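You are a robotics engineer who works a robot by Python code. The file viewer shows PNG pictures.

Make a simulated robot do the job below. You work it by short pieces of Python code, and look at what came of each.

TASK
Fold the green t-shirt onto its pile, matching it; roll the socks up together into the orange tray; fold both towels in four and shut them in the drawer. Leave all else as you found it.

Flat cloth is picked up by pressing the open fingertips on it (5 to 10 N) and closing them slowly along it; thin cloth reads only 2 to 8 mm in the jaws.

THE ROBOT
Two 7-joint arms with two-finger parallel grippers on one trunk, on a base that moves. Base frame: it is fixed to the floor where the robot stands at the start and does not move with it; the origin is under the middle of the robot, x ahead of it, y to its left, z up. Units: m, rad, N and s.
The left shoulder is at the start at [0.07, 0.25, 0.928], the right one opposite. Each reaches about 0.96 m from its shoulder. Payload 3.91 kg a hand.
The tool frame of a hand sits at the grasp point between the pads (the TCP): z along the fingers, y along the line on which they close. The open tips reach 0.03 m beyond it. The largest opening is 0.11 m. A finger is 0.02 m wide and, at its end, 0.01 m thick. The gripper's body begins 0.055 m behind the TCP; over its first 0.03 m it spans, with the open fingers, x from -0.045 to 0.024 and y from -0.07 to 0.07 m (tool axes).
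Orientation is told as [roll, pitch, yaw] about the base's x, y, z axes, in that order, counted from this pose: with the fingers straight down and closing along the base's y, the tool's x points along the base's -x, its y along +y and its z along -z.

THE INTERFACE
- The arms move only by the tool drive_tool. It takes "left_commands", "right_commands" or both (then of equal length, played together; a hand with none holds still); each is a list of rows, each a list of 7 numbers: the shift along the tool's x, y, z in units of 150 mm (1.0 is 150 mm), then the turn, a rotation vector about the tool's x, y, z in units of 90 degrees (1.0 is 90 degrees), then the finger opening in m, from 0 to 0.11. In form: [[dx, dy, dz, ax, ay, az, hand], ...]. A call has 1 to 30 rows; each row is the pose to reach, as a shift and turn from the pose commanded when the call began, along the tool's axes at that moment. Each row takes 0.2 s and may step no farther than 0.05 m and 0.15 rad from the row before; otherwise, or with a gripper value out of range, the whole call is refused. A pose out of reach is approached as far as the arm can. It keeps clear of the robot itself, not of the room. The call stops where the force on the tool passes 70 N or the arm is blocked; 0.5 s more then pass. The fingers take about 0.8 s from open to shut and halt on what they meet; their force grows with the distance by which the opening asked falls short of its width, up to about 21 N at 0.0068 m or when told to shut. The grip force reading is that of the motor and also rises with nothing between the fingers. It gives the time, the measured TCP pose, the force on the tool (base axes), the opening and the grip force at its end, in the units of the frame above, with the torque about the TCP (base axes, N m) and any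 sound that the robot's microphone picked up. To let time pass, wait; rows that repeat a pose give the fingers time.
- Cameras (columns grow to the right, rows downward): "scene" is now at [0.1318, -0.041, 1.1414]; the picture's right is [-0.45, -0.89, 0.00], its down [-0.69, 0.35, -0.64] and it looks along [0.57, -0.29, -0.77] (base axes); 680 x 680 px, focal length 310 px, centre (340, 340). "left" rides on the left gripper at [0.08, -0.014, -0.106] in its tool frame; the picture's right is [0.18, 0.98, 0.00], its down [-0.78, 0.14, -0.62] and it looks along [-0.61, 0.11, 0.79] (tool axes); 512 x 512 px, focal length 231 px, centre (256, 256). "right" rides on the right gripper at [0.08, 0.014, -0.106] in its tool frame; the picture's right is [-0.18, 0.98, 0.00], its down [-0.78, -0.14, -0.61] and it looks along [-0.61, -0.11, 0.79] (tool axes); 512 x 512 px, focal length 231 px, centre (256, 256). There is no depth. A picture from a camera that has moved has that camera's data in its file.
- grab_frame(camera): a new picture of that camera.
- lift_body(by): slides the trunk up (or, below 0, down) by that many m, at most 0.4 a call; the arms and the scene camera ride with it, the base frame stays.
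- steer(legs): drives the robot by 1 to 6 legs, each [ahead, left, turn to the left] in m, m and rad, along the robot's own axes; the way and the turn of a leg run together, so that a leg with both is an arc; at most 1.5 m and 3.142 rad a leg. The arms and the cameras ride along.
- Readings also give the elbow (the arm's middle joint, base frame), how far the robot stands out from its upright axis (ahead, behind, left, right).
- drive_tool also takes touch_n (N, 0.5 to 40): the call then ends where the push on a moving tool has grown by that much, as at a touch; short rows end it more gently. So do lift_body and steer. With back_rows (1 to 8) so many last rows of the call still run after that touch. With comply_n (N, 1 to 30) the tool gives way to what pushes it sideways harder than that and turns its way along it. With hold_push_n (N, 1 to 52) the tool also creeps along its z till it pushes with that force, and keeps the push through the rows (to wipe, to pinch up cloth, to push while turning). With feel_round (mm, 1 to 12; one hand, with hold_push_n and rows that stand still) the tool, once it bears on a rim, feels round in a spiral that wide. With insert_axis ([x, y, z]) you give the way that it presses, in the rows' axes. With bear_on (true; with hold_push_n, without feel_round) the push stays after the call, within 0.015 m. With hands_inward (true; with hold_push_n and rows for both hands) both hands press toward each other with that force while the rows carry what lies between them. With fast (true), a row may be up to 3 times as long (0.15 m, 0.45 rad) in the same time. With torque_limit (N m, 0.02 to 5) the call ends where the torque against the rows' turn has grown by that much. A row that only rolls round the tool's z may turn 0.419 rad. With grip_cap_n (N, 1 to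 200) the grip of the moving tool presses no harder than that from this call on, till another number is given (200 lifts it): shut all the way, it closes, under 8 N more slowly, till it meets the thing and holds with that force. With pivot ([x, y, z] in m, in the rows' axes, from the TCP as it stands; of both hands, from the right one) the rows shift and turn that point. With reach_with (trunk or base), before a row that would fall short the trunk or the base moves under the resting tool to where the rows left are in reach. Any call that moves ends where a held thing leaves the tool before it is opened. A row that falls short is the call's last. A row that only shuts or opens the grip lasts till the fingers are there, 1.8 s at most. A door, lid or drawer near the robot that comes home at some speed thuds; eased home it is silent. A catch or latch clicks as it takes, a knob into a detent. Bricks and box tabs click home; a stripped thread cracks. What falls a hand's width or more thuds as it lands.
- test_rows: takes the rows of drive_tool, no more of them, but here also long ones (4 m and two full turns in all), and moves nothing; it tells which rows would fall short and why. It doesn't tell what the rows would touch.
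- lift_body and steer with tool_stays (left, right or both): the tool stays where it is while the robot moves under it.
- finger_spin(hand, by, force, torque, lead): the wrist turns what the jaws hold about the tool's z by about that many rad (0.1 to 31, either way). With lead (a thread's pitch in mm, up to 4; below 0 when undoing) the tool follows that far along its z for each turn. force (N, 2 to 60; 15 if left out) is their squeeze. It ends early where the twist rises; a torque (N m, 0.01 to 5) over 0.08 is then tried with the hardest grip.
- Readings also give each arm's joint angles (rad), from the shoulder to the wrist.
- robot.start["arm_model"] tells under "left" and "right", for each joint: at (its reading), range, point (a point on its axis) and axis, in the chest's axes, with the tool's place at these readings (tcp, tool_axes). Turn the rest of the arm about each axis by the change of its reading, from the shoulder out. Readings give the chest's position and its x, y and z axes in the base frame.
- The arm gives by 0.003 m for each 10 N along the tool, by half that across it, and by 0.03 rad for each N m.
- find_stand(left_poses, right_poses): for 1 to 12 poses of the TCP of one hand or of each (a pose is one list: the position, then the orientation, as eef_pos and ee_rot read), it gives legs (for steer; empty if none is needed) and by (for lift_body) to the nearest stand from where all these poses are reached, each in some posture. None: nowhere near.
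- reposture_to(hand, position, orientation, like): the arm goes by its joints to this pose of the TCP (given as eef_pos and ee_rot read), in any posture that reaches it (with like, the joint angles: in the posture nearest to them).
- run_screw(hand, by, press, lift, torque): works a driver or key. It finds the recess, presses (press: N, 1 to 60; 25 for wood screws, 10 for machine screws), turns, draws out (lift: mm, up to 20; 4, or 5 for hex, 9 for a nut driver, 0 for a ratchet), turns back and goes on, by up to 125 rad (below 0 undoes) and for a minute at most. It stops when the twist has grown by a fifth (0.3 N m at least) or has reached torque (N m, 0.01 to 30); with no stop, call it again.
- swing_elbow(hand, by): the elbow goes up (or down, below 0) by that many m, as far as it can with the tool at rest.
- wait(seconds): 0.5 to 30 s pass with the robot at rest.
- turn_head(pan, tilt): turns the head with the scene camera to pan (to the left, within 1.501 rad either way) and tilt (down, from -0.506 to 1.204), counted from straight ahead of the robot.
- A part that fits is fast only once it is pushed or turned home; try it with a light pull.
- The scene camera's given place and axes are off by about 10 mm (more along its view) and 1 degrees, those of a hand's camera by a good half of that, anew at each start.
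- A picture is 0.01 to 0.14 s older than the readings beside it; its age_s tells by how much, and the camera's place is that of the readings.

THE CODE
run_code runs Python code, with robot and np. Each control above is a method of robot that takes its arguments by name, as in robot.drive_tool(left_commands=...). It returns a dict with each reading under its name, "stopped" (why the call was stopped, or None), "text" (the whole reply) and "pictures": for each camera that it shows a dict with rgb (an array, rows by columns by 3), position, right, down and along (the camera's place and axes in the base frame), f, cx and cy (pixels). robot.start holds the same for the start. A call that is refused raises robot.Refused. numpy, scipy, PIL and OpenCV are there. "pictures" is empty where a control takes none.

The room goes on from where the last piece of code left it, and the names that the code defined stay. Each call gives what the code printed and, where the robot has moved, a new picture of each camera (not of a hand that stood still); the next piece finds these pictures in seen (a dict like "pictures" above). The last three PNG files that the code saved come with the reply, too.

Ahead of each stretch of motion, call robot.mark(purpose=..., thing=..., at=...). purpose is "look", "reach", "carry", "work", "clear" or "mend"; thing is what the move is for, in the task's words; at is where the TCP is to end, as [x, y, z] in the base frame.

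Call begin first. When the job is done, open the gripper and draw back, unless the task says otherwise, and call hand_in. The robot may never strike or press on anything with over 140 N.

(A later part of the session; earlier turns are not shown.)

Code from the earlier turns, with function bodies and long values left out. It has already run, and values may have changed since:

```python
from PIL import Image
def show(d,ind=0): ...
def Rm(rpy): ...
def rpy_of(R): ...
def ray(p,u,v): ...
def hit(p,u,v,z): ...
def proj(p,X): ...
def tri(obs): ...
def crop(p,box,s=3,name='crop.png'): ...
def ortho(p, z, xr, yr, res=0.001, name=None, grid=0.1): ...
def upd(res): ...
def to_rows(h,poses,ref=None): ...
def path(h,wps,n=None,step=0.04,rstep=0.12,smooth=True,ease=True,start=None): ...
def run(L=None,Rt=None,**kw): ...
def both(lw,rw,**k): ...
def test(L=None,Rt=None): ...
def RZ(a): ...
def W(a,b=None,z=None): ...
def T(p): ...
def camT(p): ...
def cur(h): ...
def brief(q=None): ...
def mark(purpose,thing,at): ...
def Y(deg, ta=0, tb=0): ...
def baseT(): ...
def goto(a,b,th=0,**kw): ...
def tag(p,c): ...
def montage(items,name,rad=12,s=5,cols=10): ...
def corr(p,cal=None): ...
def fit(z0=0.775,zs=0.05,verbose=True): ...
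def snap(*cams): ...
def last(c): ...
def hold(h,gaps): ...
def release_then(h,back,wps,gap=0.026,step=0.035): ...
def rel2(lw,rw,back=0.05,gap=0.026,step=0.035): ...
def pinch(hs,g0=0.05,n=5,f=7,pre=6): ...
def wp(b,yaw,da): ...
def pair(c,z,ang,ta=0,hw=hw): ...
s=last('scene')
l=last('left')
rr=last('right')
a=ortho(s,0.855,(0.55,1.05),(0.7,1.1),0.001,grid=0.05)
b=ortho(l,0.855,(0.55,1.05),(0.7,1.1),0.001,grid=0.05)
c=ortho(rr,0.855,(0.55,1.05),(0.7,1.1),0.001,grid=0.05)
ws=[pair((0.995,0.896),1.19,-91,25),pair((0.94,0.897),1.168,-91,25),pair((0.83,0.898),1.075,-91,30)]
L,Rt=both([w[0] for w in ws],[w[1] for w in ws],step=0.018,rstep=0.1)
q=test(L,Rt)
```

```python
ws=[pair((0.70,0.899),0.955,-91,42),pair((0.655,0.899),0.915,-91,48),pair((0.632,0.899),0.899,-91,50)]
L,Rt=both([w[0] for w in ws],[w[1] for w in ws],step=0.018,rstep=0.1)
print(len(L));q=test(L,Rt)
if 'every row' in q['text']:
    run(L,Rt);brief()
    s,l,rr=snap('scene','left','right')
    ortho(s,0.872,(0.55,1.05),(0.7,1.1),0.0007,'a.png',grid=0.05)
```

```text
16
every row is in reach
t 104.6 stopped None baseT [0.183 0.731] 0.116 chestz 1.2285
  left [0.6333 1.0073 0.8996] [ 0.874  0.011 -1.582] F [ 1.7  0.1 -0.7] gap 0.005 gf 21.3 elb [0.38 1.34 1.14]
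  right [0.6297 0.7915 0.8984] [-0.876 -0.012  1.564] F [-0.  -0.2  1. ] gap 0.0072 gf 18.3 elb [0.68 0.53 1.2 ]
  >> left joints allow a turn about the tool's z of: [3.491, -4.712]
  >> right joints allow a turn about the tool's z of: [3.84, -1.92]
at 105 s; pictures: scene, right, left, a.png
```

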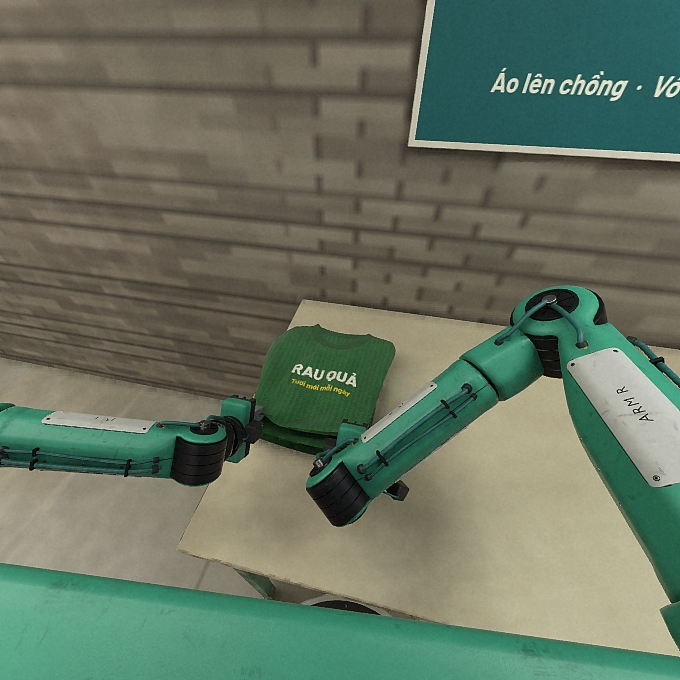

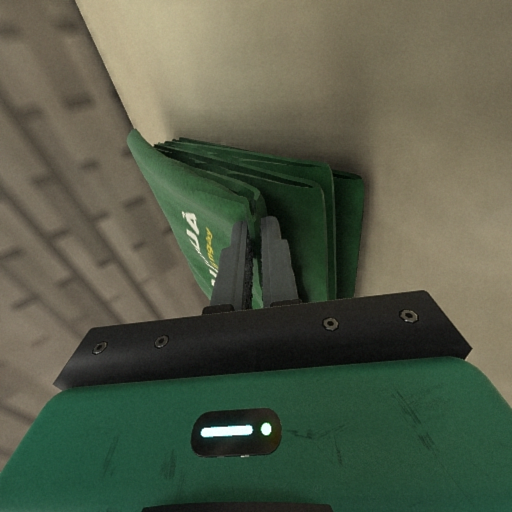

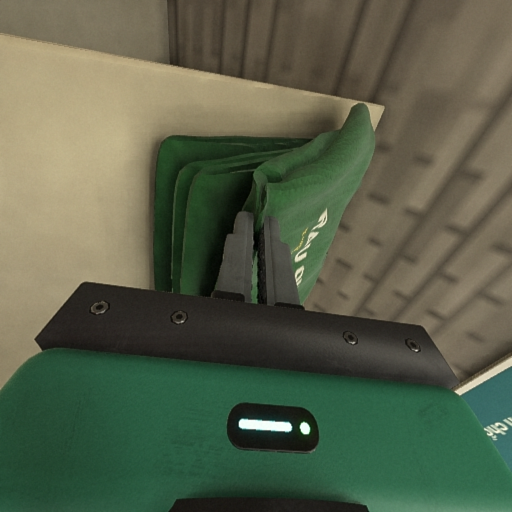

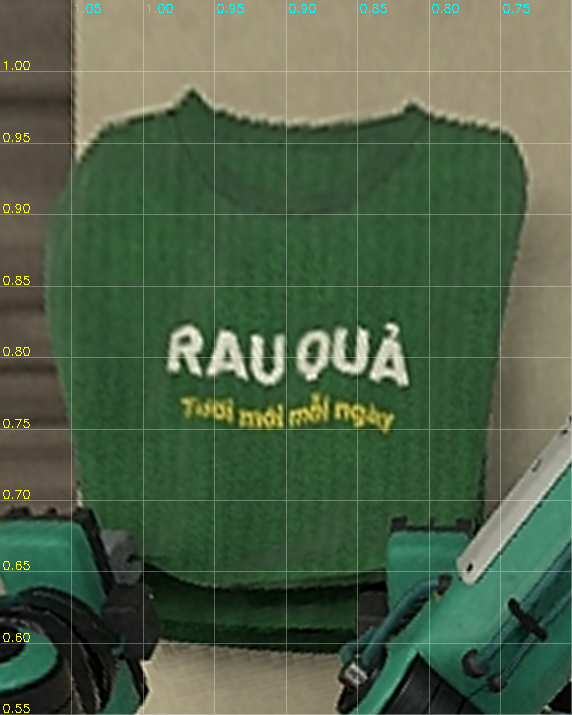

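```python
print(l['position'],rr['position'],s['position'])
for z in(0.86,0.87,0.88,0.89):
    print(z,hit(l,360,103,z).round(3),hit(rr,131,128,z).round(3),hit(s,395,349,z).round(3),hit(s,268,351,z).round(3))
crop(l,(230,80,400,260),6,'a.png');crop(rr,(110,100,290,260),6,'b.png');crop(s,(240,310,410,460),6,'c.png')
```

```text
[0.54403559 1.08619757 0.95968021] [0.54223918 0.70837498 0.953917  ] [0.31871808 0.75610617 1.47193112]
0.86 [0.834 1.081 0.86 ] [0.945 0.731 0.86 ] [0.945 0.733 0.86 ] [0.859 1.075 0.86 ]
0.87 [0.805 1.081 0.87 ] [0.902 0.729 0.87 ] [0.935 0.733 0.87 ] [0.85 1.07 0.87]
0.88 [0.776 1.082 0.88 ] [0.859 0.727 0.88 ] [0.924 0.734 0.88 ] [0.841 1.065 0.88 ]
0.89 [0.747 1.082 0.89 ] [0.816 0.724 0.89 ] [0.914 0.734 0.89 ] [0.832 1.059 0.89 ]
at 105 s; pictures: a.png, b.png, c.png
```

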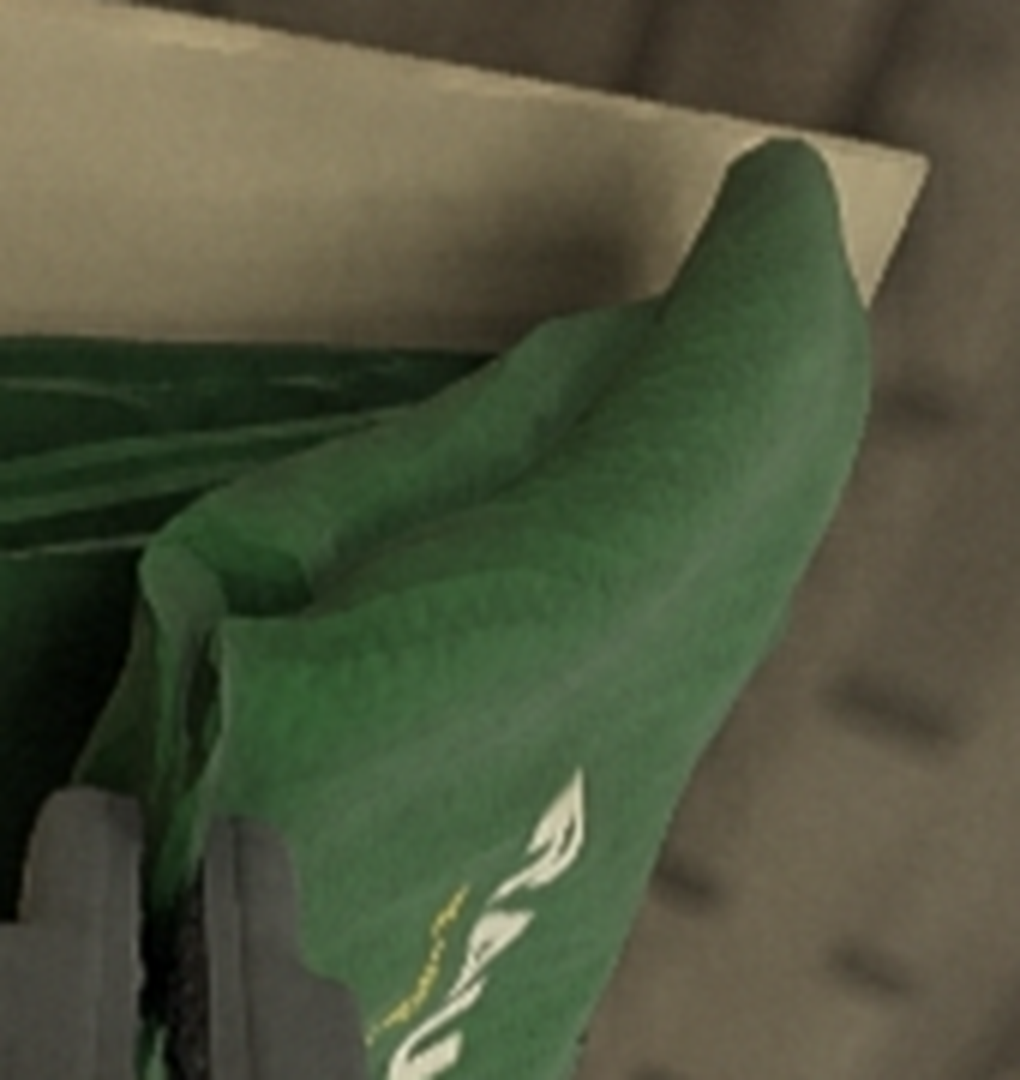

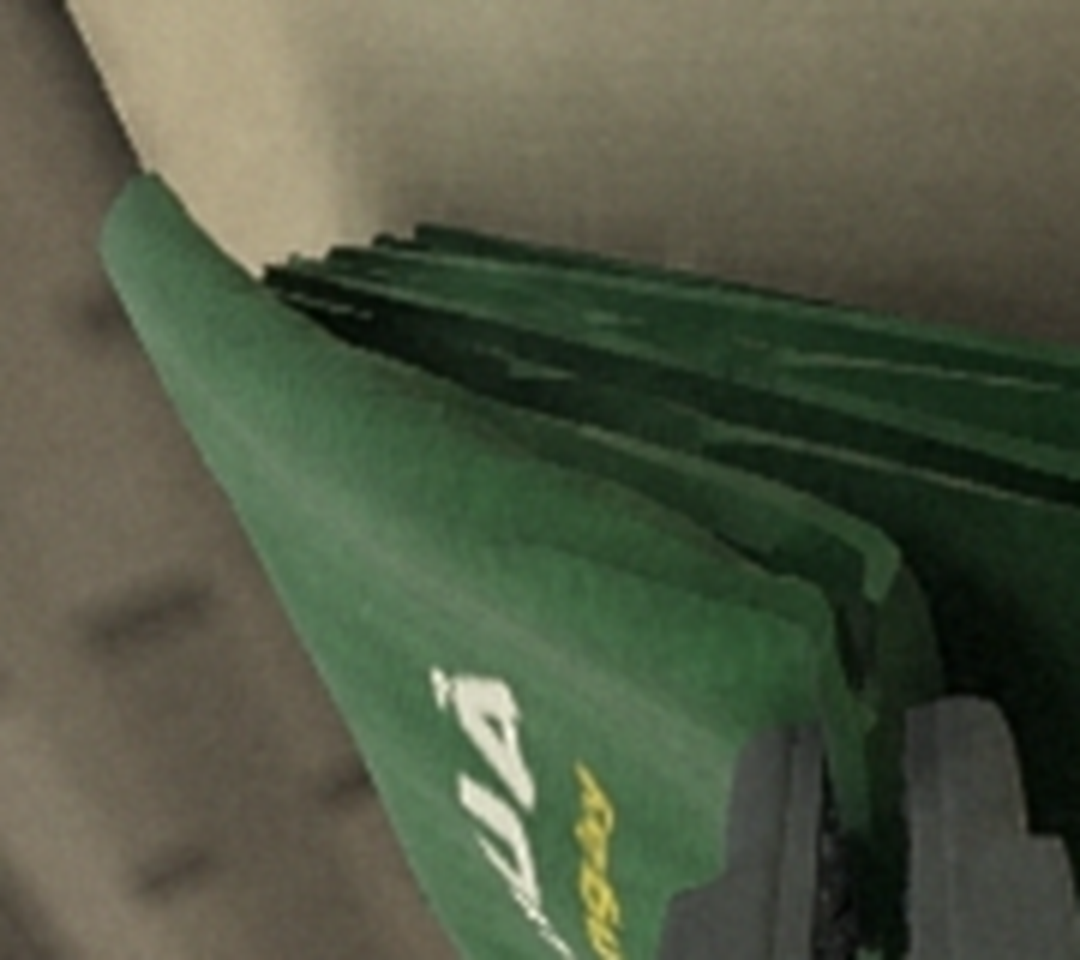

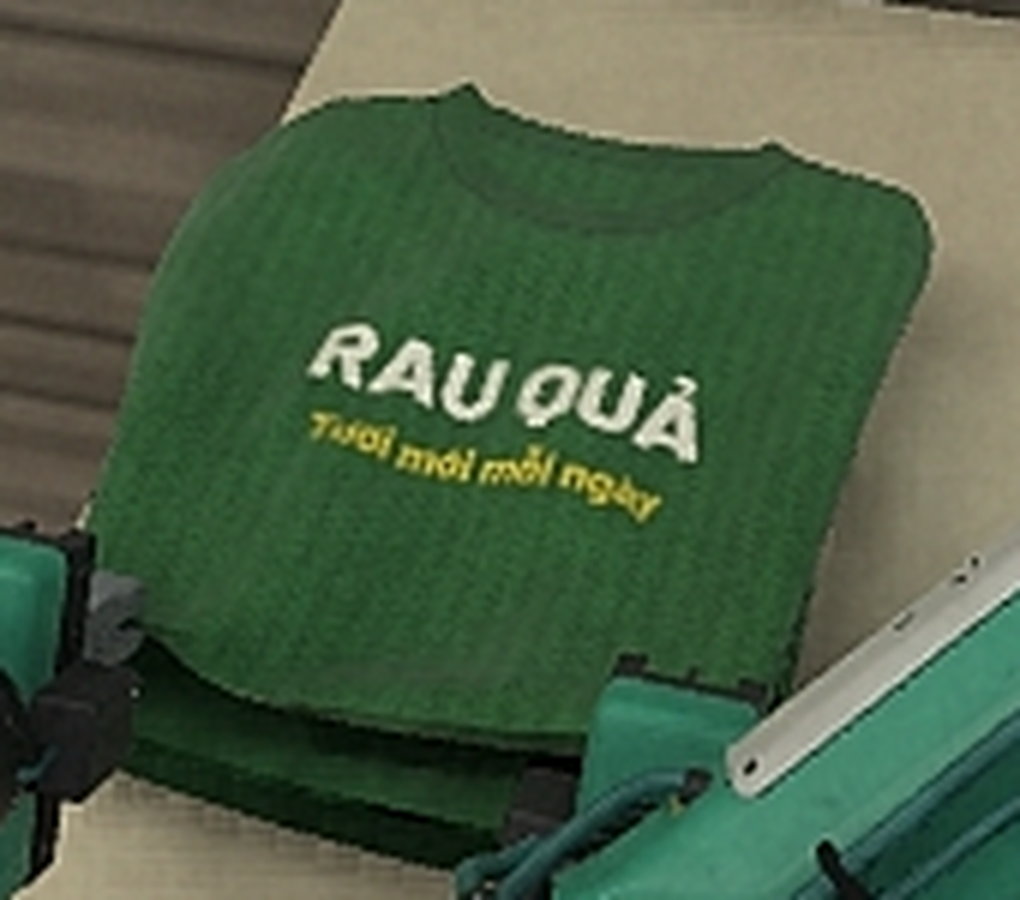

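```python
mark("mend","green t-shirt",[0.94,0.95,0.89])
L,Rt=rel2([([0.62,1.0,0.99],Y(-91,35),0.04),([0.86,0.985,0.99],Y(-91,8,-8),0.04),([0.945,0.965,0.965],Y(-91,0,-10),None)],
          [([0.62,0.79,0.99],Y(89,35),0.04),([0.86,0.805,0.99],Y(89,8,8),0.04),([0.945,0.82,0.965],Y(89,0,10),None)],back=0.05,gap=0.03)
print(len(L));q=test(L,Rt)
if 'every row' in q['text']:
    run(L,Rt);brief()
    s,l,rr=snap('scene','left','right')
    a=ortho(s,0.872,(0.55,1.05),(0.7,1.1),0.001,grid=0.05);b=ortho(l,0.872,(0.55,1.05),(0.7,1.1),0.001,grid=0.05);c=ortho(rr,0.872,(0.55,1.05),(0.7,1.1),0.001,grid=0.05)
    Image.fromarray(np.hstack([a,b,c])).save('a.png')
```

```text
17
every row is in reach
t 113.7 stopped None baseT [0.183 0.731] 0.116 chestz 1.2284
  left [0.9453 0.9634 0.9644] [-0.002 -0.173 -1.585] F [ 0.7  0.1 -0.5] gap 0.04 gf 0.1 elb [0.6  1.13 1.19]
  right [0.9465 0.8189 0.9658] [ 0.006 -0.176  1.553] F [0.2 0.1 0.4] gap 0.0403 gf 0.0 elb [0.68 0.52 1.19]
  >> left joints allow a turn about the tool's z of: [1.745, -4.189]
  >> right joints allow a turn about the tool's z of: [3.665, -2.269]
at 114 s; pictures: scene, right, left, a.png
```

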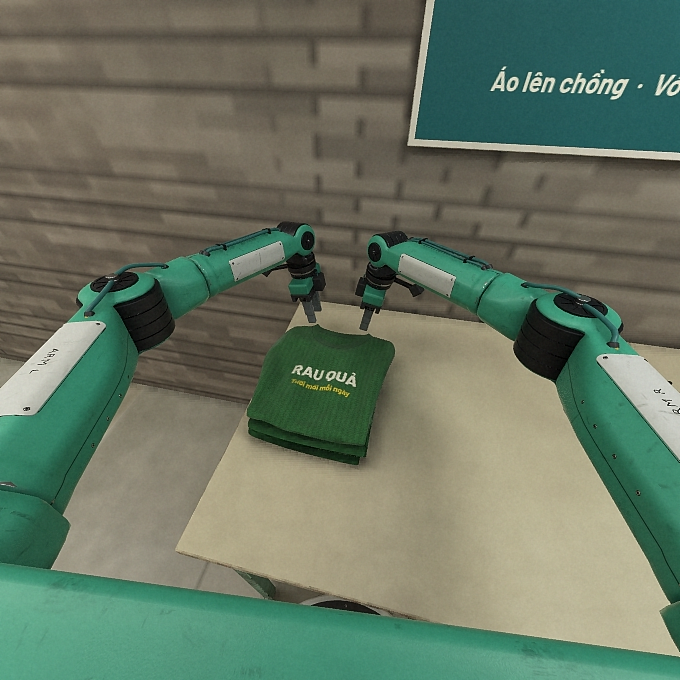

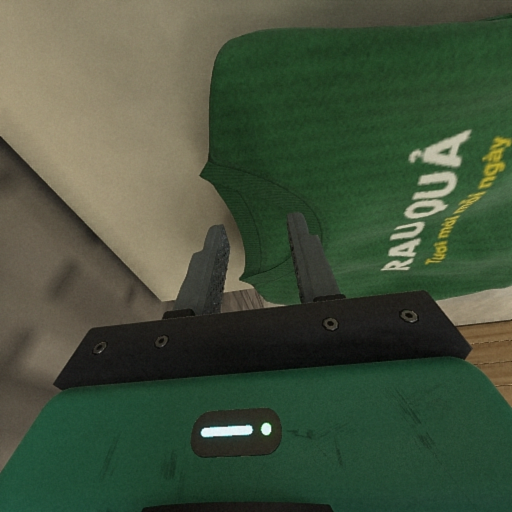

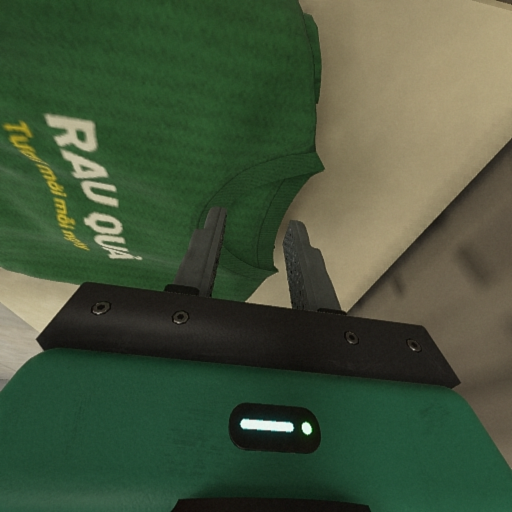

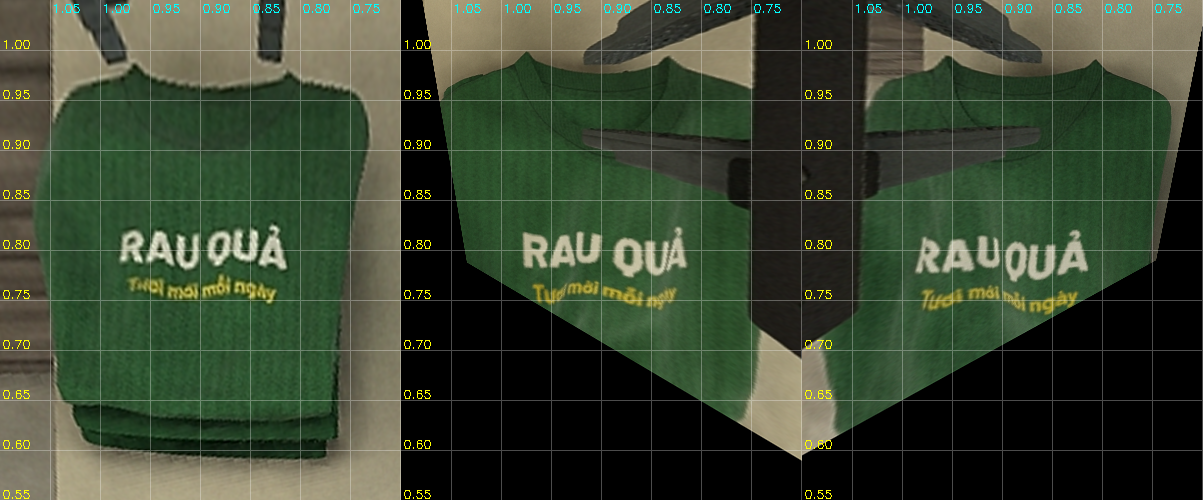

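```python
crop(l,(240,0,380,200),6,'a.png');crop(rr,(170,10,330,220),6,'b.png')
print(tri([(l,325,170),(rr,240,280),(s,318,324)]),tri([(l,279,271),(rr,199,175),(s,369,334)]))
for uv in[(320,60),(317,25),(320,95),(314,130)]: print(hit(l,*uv,0.858).round(3))
```

```text
(array([0.999923  , 0.96980164, 0.86146027]), [array([-3.3, -1.2]), array([-1.7,  0.3]), array([-0.1, -0.3])]) (array([0.99826709, 0.813674  , 0.85398847]), [array([-1.3, -0.7]), array([-1.7, -0.6]), array([-0.2, -0.4])])
[0.972 1.039 0.858]
[0.964 1.054 0.858]
[0.979 1.021 0.858]
[0.983 0.998 0.858]
at 114 s; pictures: a.png, b.png
```

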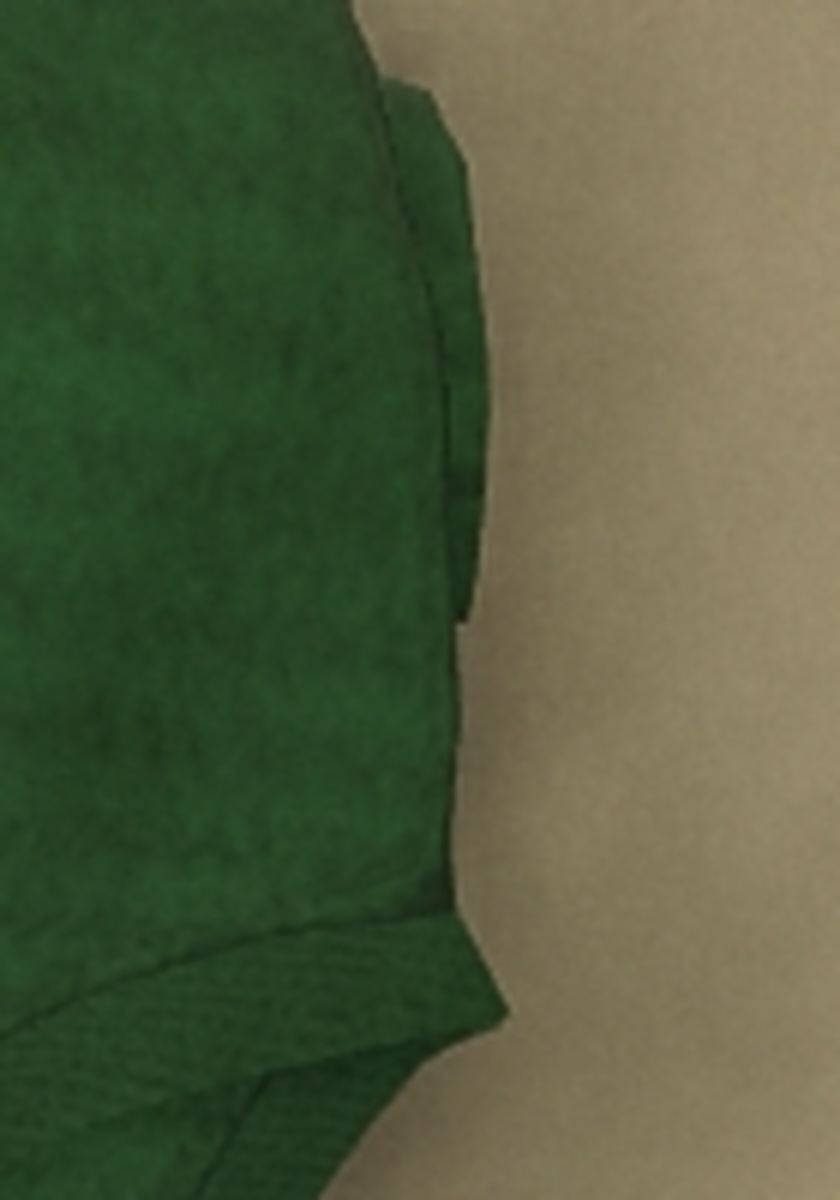

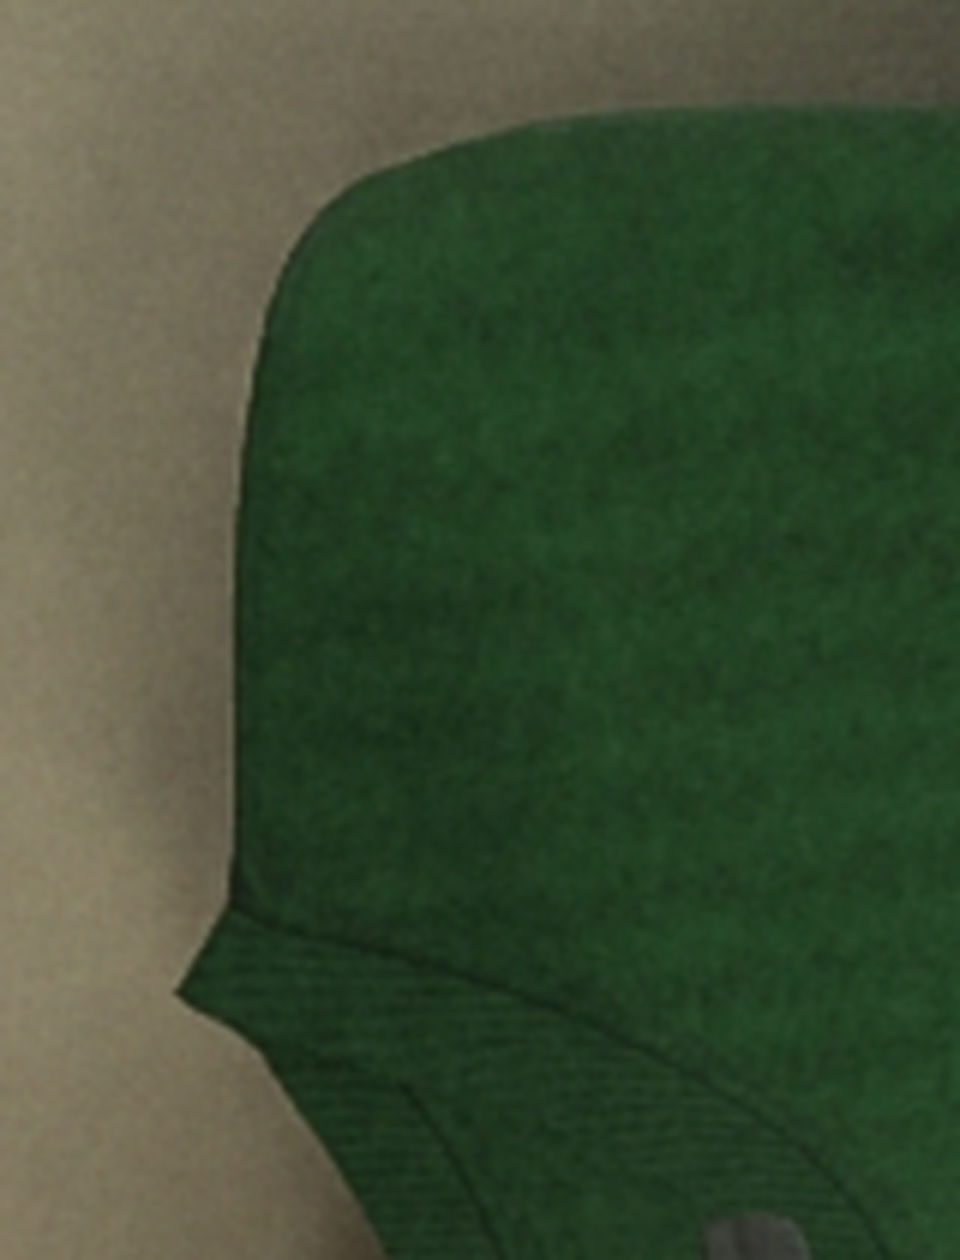

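```python
mark("mend","green t-shirt",[0.953,0.944,0.885])
L,Rt=both([([0.952,0.947,0.90],Y(-91,0,-10),0.036)],[([0.952,0.838,0.90],Y(89,0,10),0.036)],step=0.018)
q=test(L,Rt)
if 'every row' in q['text']:
    run(L,Rt);brief()
    run(hold('left',[0.036]*9),hold('right',[0.036]*9),hold_push_n=6); brief()
```

```text
every row is in reach
t 115.7 stopped None baseT [0.183 0.731] 0.116 chestz 1.2285
  left [0.9527 0.9477 0.8999] [ 0.009 -0.169 -1.589] F [ 0.5 -0.3 -0.2] gap 0.0367 gf 0.1 elb [0.6  1.1  1.16]
  right [0.9517 0.8371 0.9002] [ 0.004 -0.175  1.551] F [-0.4  0.6  0.4] gap 0.0371 gf 0.1 elb [0.67 0.57 1.16]
  >> left joints allow a turn about the tool's z of: [1.745, -4.189]
  >> right joints allow a turn about the tool's z of: [3.84, -2.094]
t 117.7 stopped None baseT [0.183 0.731] 0.116 chestz 1.2287
  left [0.9527 0.9456 0.8889] [ 0.002 -0.169 -1.594] F [-1.6  1.6  5.9] gap 0.0346 gf 0.7 elb [0.6  1.09 1.15]
  right [0.9523 0.8385 0.8935] [-1.000e-03 -1.710e-01  1.553e+00] F [ 0.8 -1.2  6.2] gap 0.0364 gf 0.1 elb [0.67 0.57 1.15]
  >> left joints allow a turn about the tool's z of: [1.745, -4.189]
  >> right joints allow a turn about the tool's z of: [3.84, -2.094]
at 118 s; pictures: scene, right, left
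```

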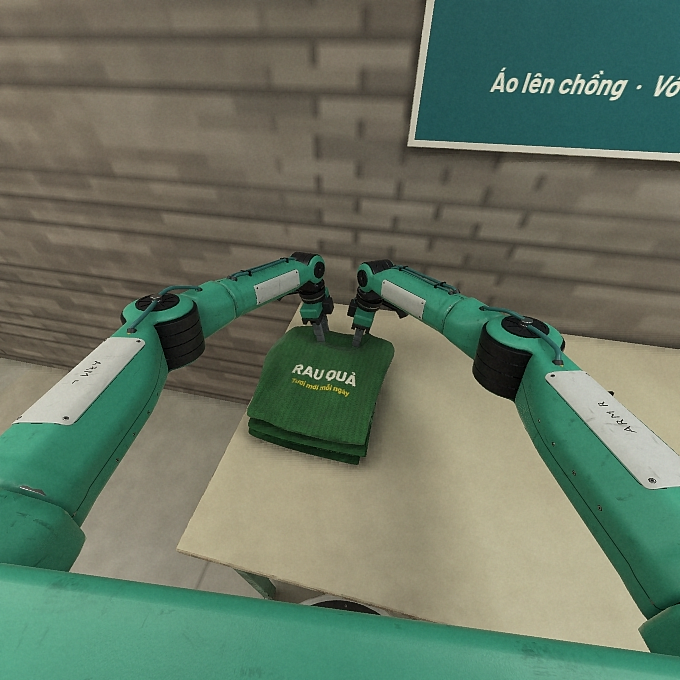

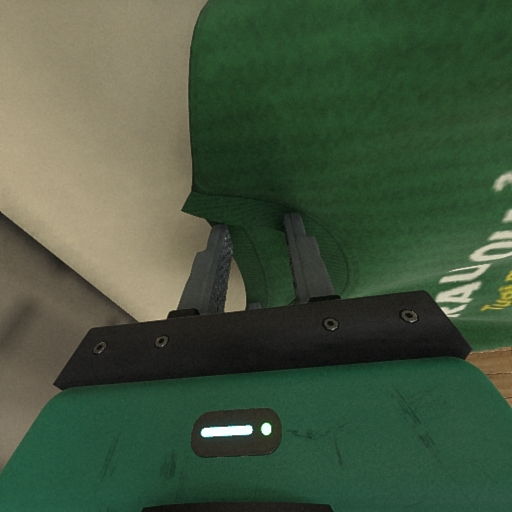

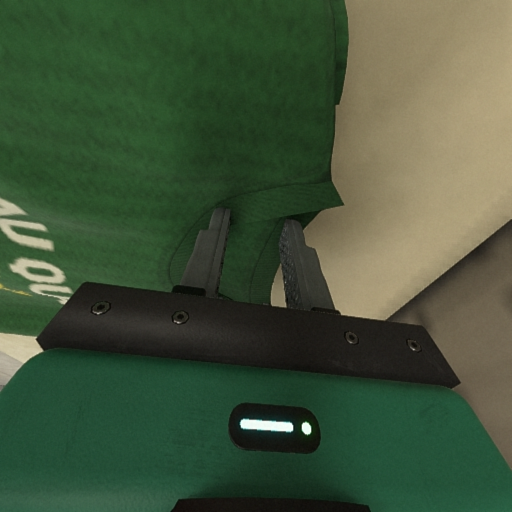

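```python
gs=[0.028,0.02,0.013,0]
run(hold('left',gs),hold('right',gs),hold_push_n=6); brief()
L,Rt=both([([0.948,0.946,0.915],Y(-91,0,-10),0),([0.925,0.946,0.96],Y(-91,0,-10),0)],[([0.948,0.838,0.918],Y(89,0,10),0),([0.925,0.838,0.963],Y(89,0,10),0)],step=0.015)
run(L,Rt);brief()
```

```text
t 124.1 stopped None baseT [0.183 0.731] 0.116 chestz 1.2287
  left [0.9529 0.9453 0.8892] [ 0.007 -0.174 -1.592] F [-0.1 -0.5  6.2] gap 0.004 gf 20.7 elb [0.6  1.09 1.15]
  right [0.9511 0.8394 0.8935] [-0.002 -0.175  1.553] F [-0.5  0.4  6.6] gap 0.0029 gf 3.5 elb [0.67 0.57 1.15]
  >> left joints allow a turn about the tool's z of: [1.745, -4.189]
  >> right joints allow a turn about the tool's z of: [3.84, -2.094]
t 126.0 stopped None baseT [0.183 0.731] 0.116 chestz 1.2286
  left [0.9243 0.9463 0.9569] [ 0.005 -0.175 -1.592] F [ 0.9  0.3 -0.7] gap 0.004 gf 21.5 elb [0.59 1.15 1.18]
  right [0.9256 0.8376 0.9605] [ 0.009 -0.169  1.549] F [-0.2  0.3  0.3] gap 0.0022 gf 2.1 elb [0.68 0.53 1.19]
  >> left joints allow a turn about the tool's z of: [1.745, -4.014]
  >> right joints allow a turn about the tool's z of: [3.665, -2.269]
at 126 s; pictures: scene, right, left
```

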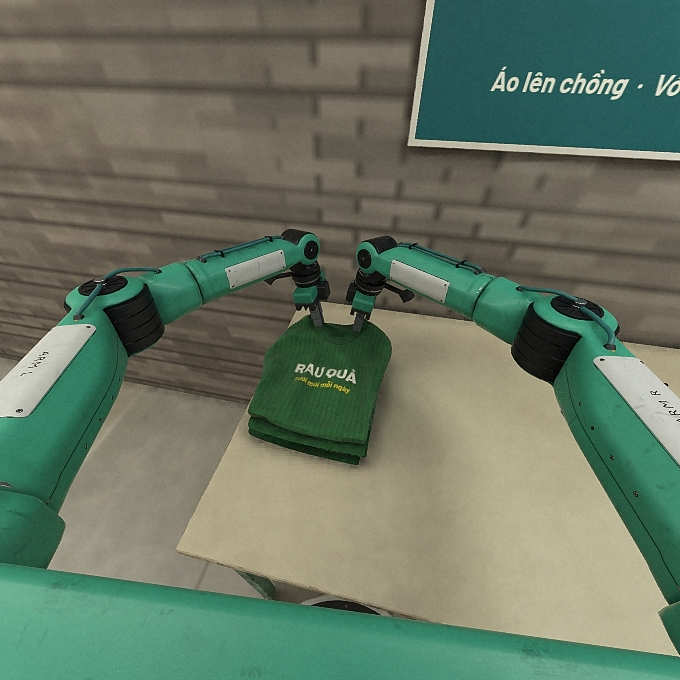

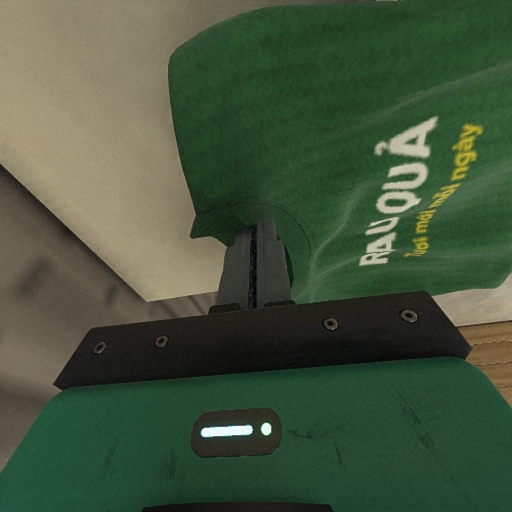

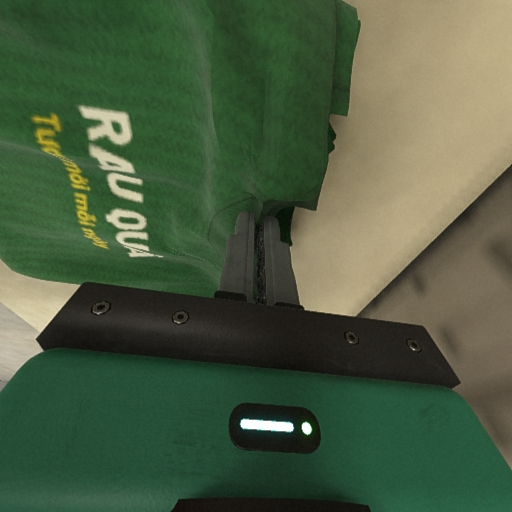

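```python
s=last('scene');l=last('left');rr=last('right')
def gam(p,box,sc,name,g=0.6):
    a=(255*(p['rgb']/255.)**g).astype(np.uint8);im=Image.fromarray(a).crop(box);im.resize((im.width*sc,im.height*sc),Image.LANCZOS).save(name)
gam(l,(200,0,390,280),4,'a.png');gam(rr,(150,0,340,300),4,'b.png');gam(s,(235,300,410,475),6,'c.png')
```

```text
at 126 s; pictures: a.png, b.png, c.png
```

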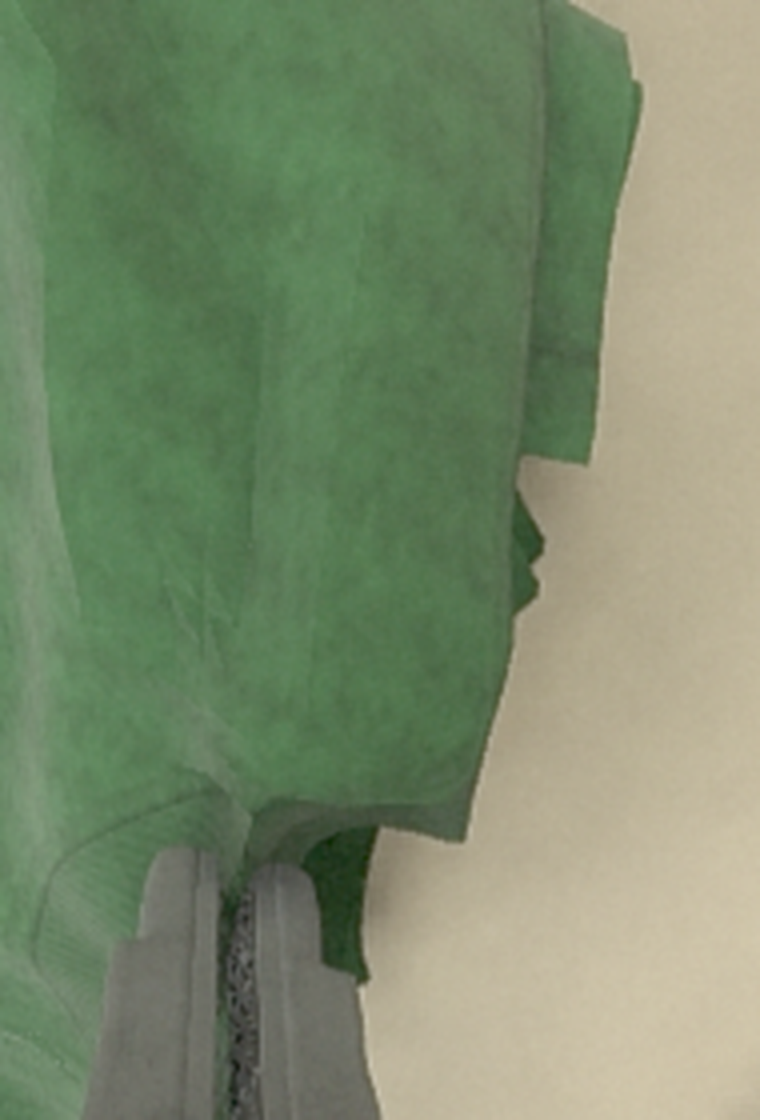

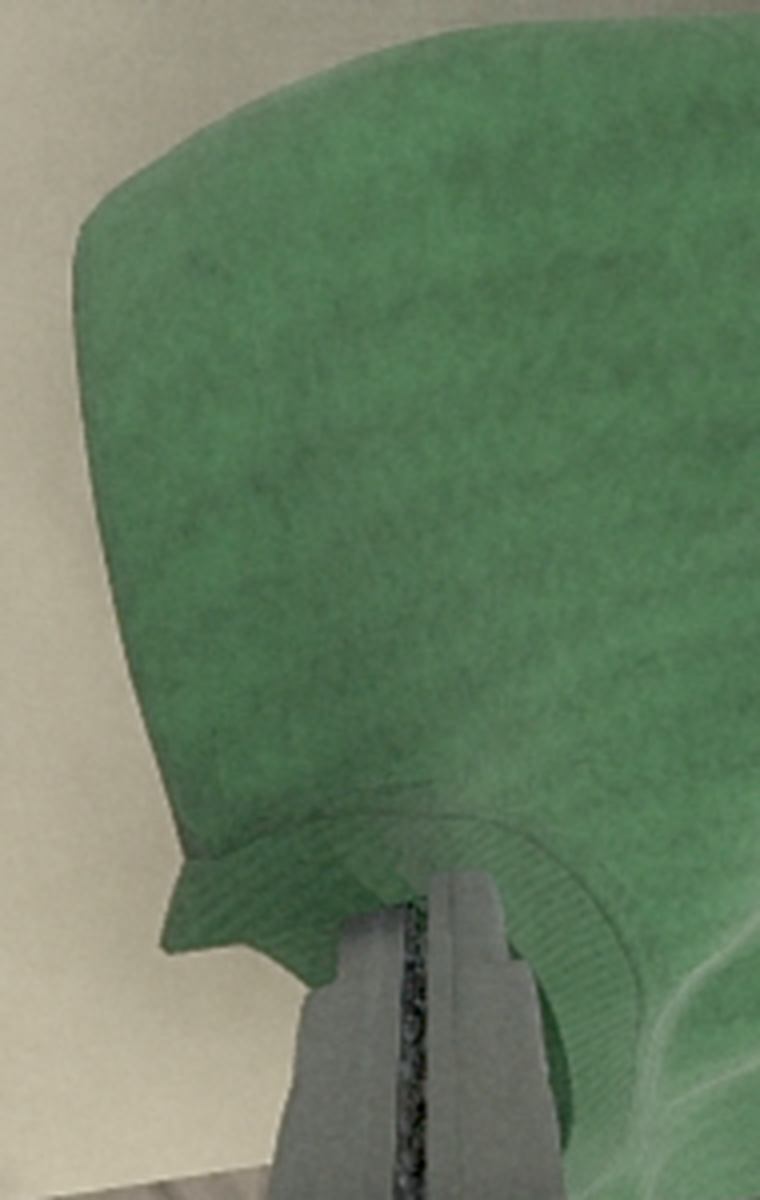

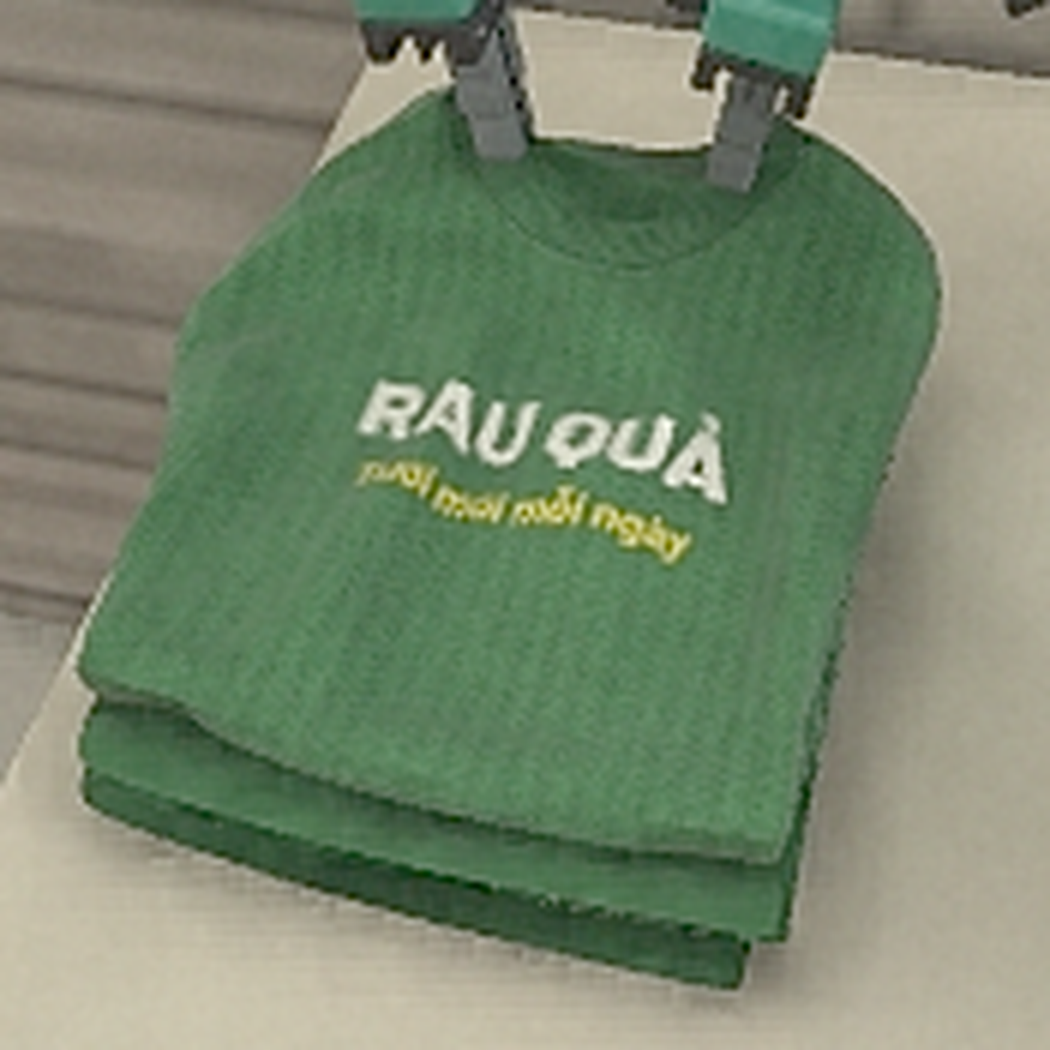

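```python
mark("mend","green t-shirt",[0.63,0.95,1.2])
def arcw(b,yaw,tb):
    return [([0.64+0.30*np.cos(t),b,0.895+0.305*np.sin(t)],Y(yaw,0,tb),0) for t in np.radians([30,50,70,92])]
L,Rt=both(arcw(0.95,-91,-10),arcw(0.84,89,10),step=0.03)
q=test(L,Rt)
if 'every row' in q['text']:
    run(L,Rt);brief()
```

```text
every row is in reach
t 129.6 stopped None baseT [0.183 0.731] 0.116 chestz 1.2277
  left [0.6304 0.9487 1.1999] [-0.002 -0.176 -1.589] F [ 0.6 -0.1 -1.4] gap 0.004 gf 21.1 elb [0.46 1.3  1.3 ]
  right [0.6286 0.8385 1.1984] [ 0.    -0.178  1.551] F [-0.6  0.2  0. ] gap 0.0014 gf 21.3 elb [0.67 0.44 1.34]
  >> left joints allow a turn about the tool's z of: [2.618, -3.84]
  >> right joints allow a turn about the tool's z of: [3.491, -3.142]
at 130 s; pictures: scene, right, left
```

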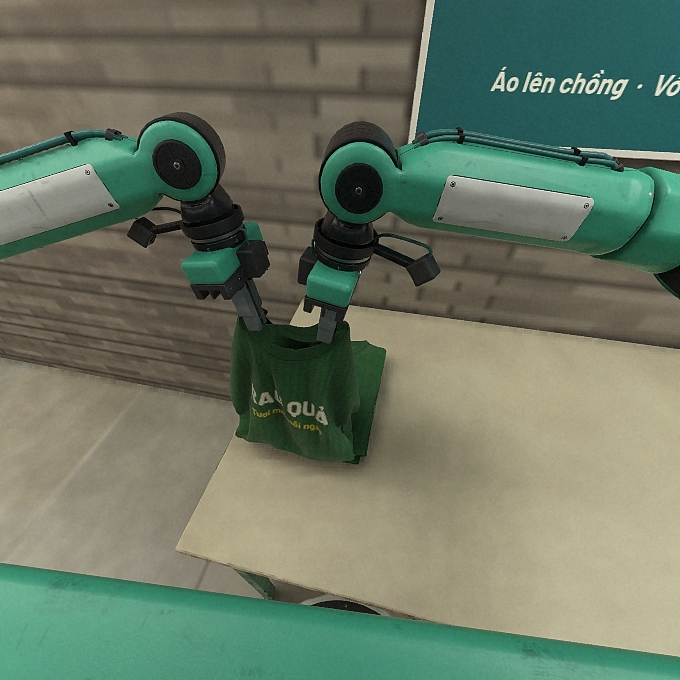

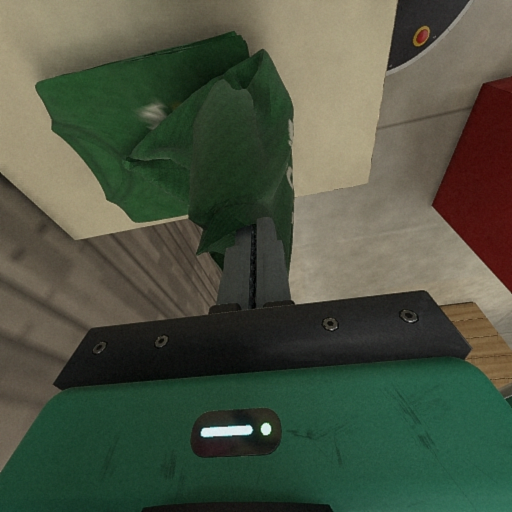

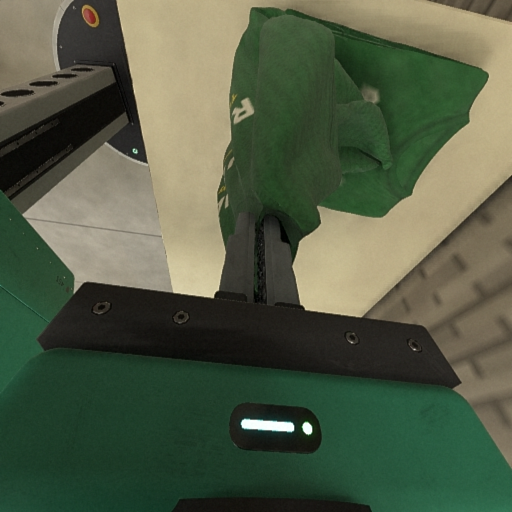

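```python
s=last('scene');l=last('left');rr=last('right')
gam(l,(200,0,420,280),4,'a.png');gam(rr,(100,20,320,290),4,'b.png');gam(s,(210,290,400,480),5,'c.png')
print([hit(rr,*uv,0).round(2) for uv in[(434,205),(483,85),(511,280)]],[hit(rr,*uv,0.3).round(2) for uv in[(434,205),(483,85),(511,280)]])
```

```text
[array([-0.44,  1.91,  0.  ]), array([-0.42,  1.21,  0.  ]), array([-1.55,  3.08,  0.  ])] [array([-0.2 ,  1.64,  0.3 ]), array([-0.18,  1.1 ,  0.3 ]), array([-1.05,  2.53,  0.3 ])]
at 130 s; pictures: a.png, b.png, c.png
```

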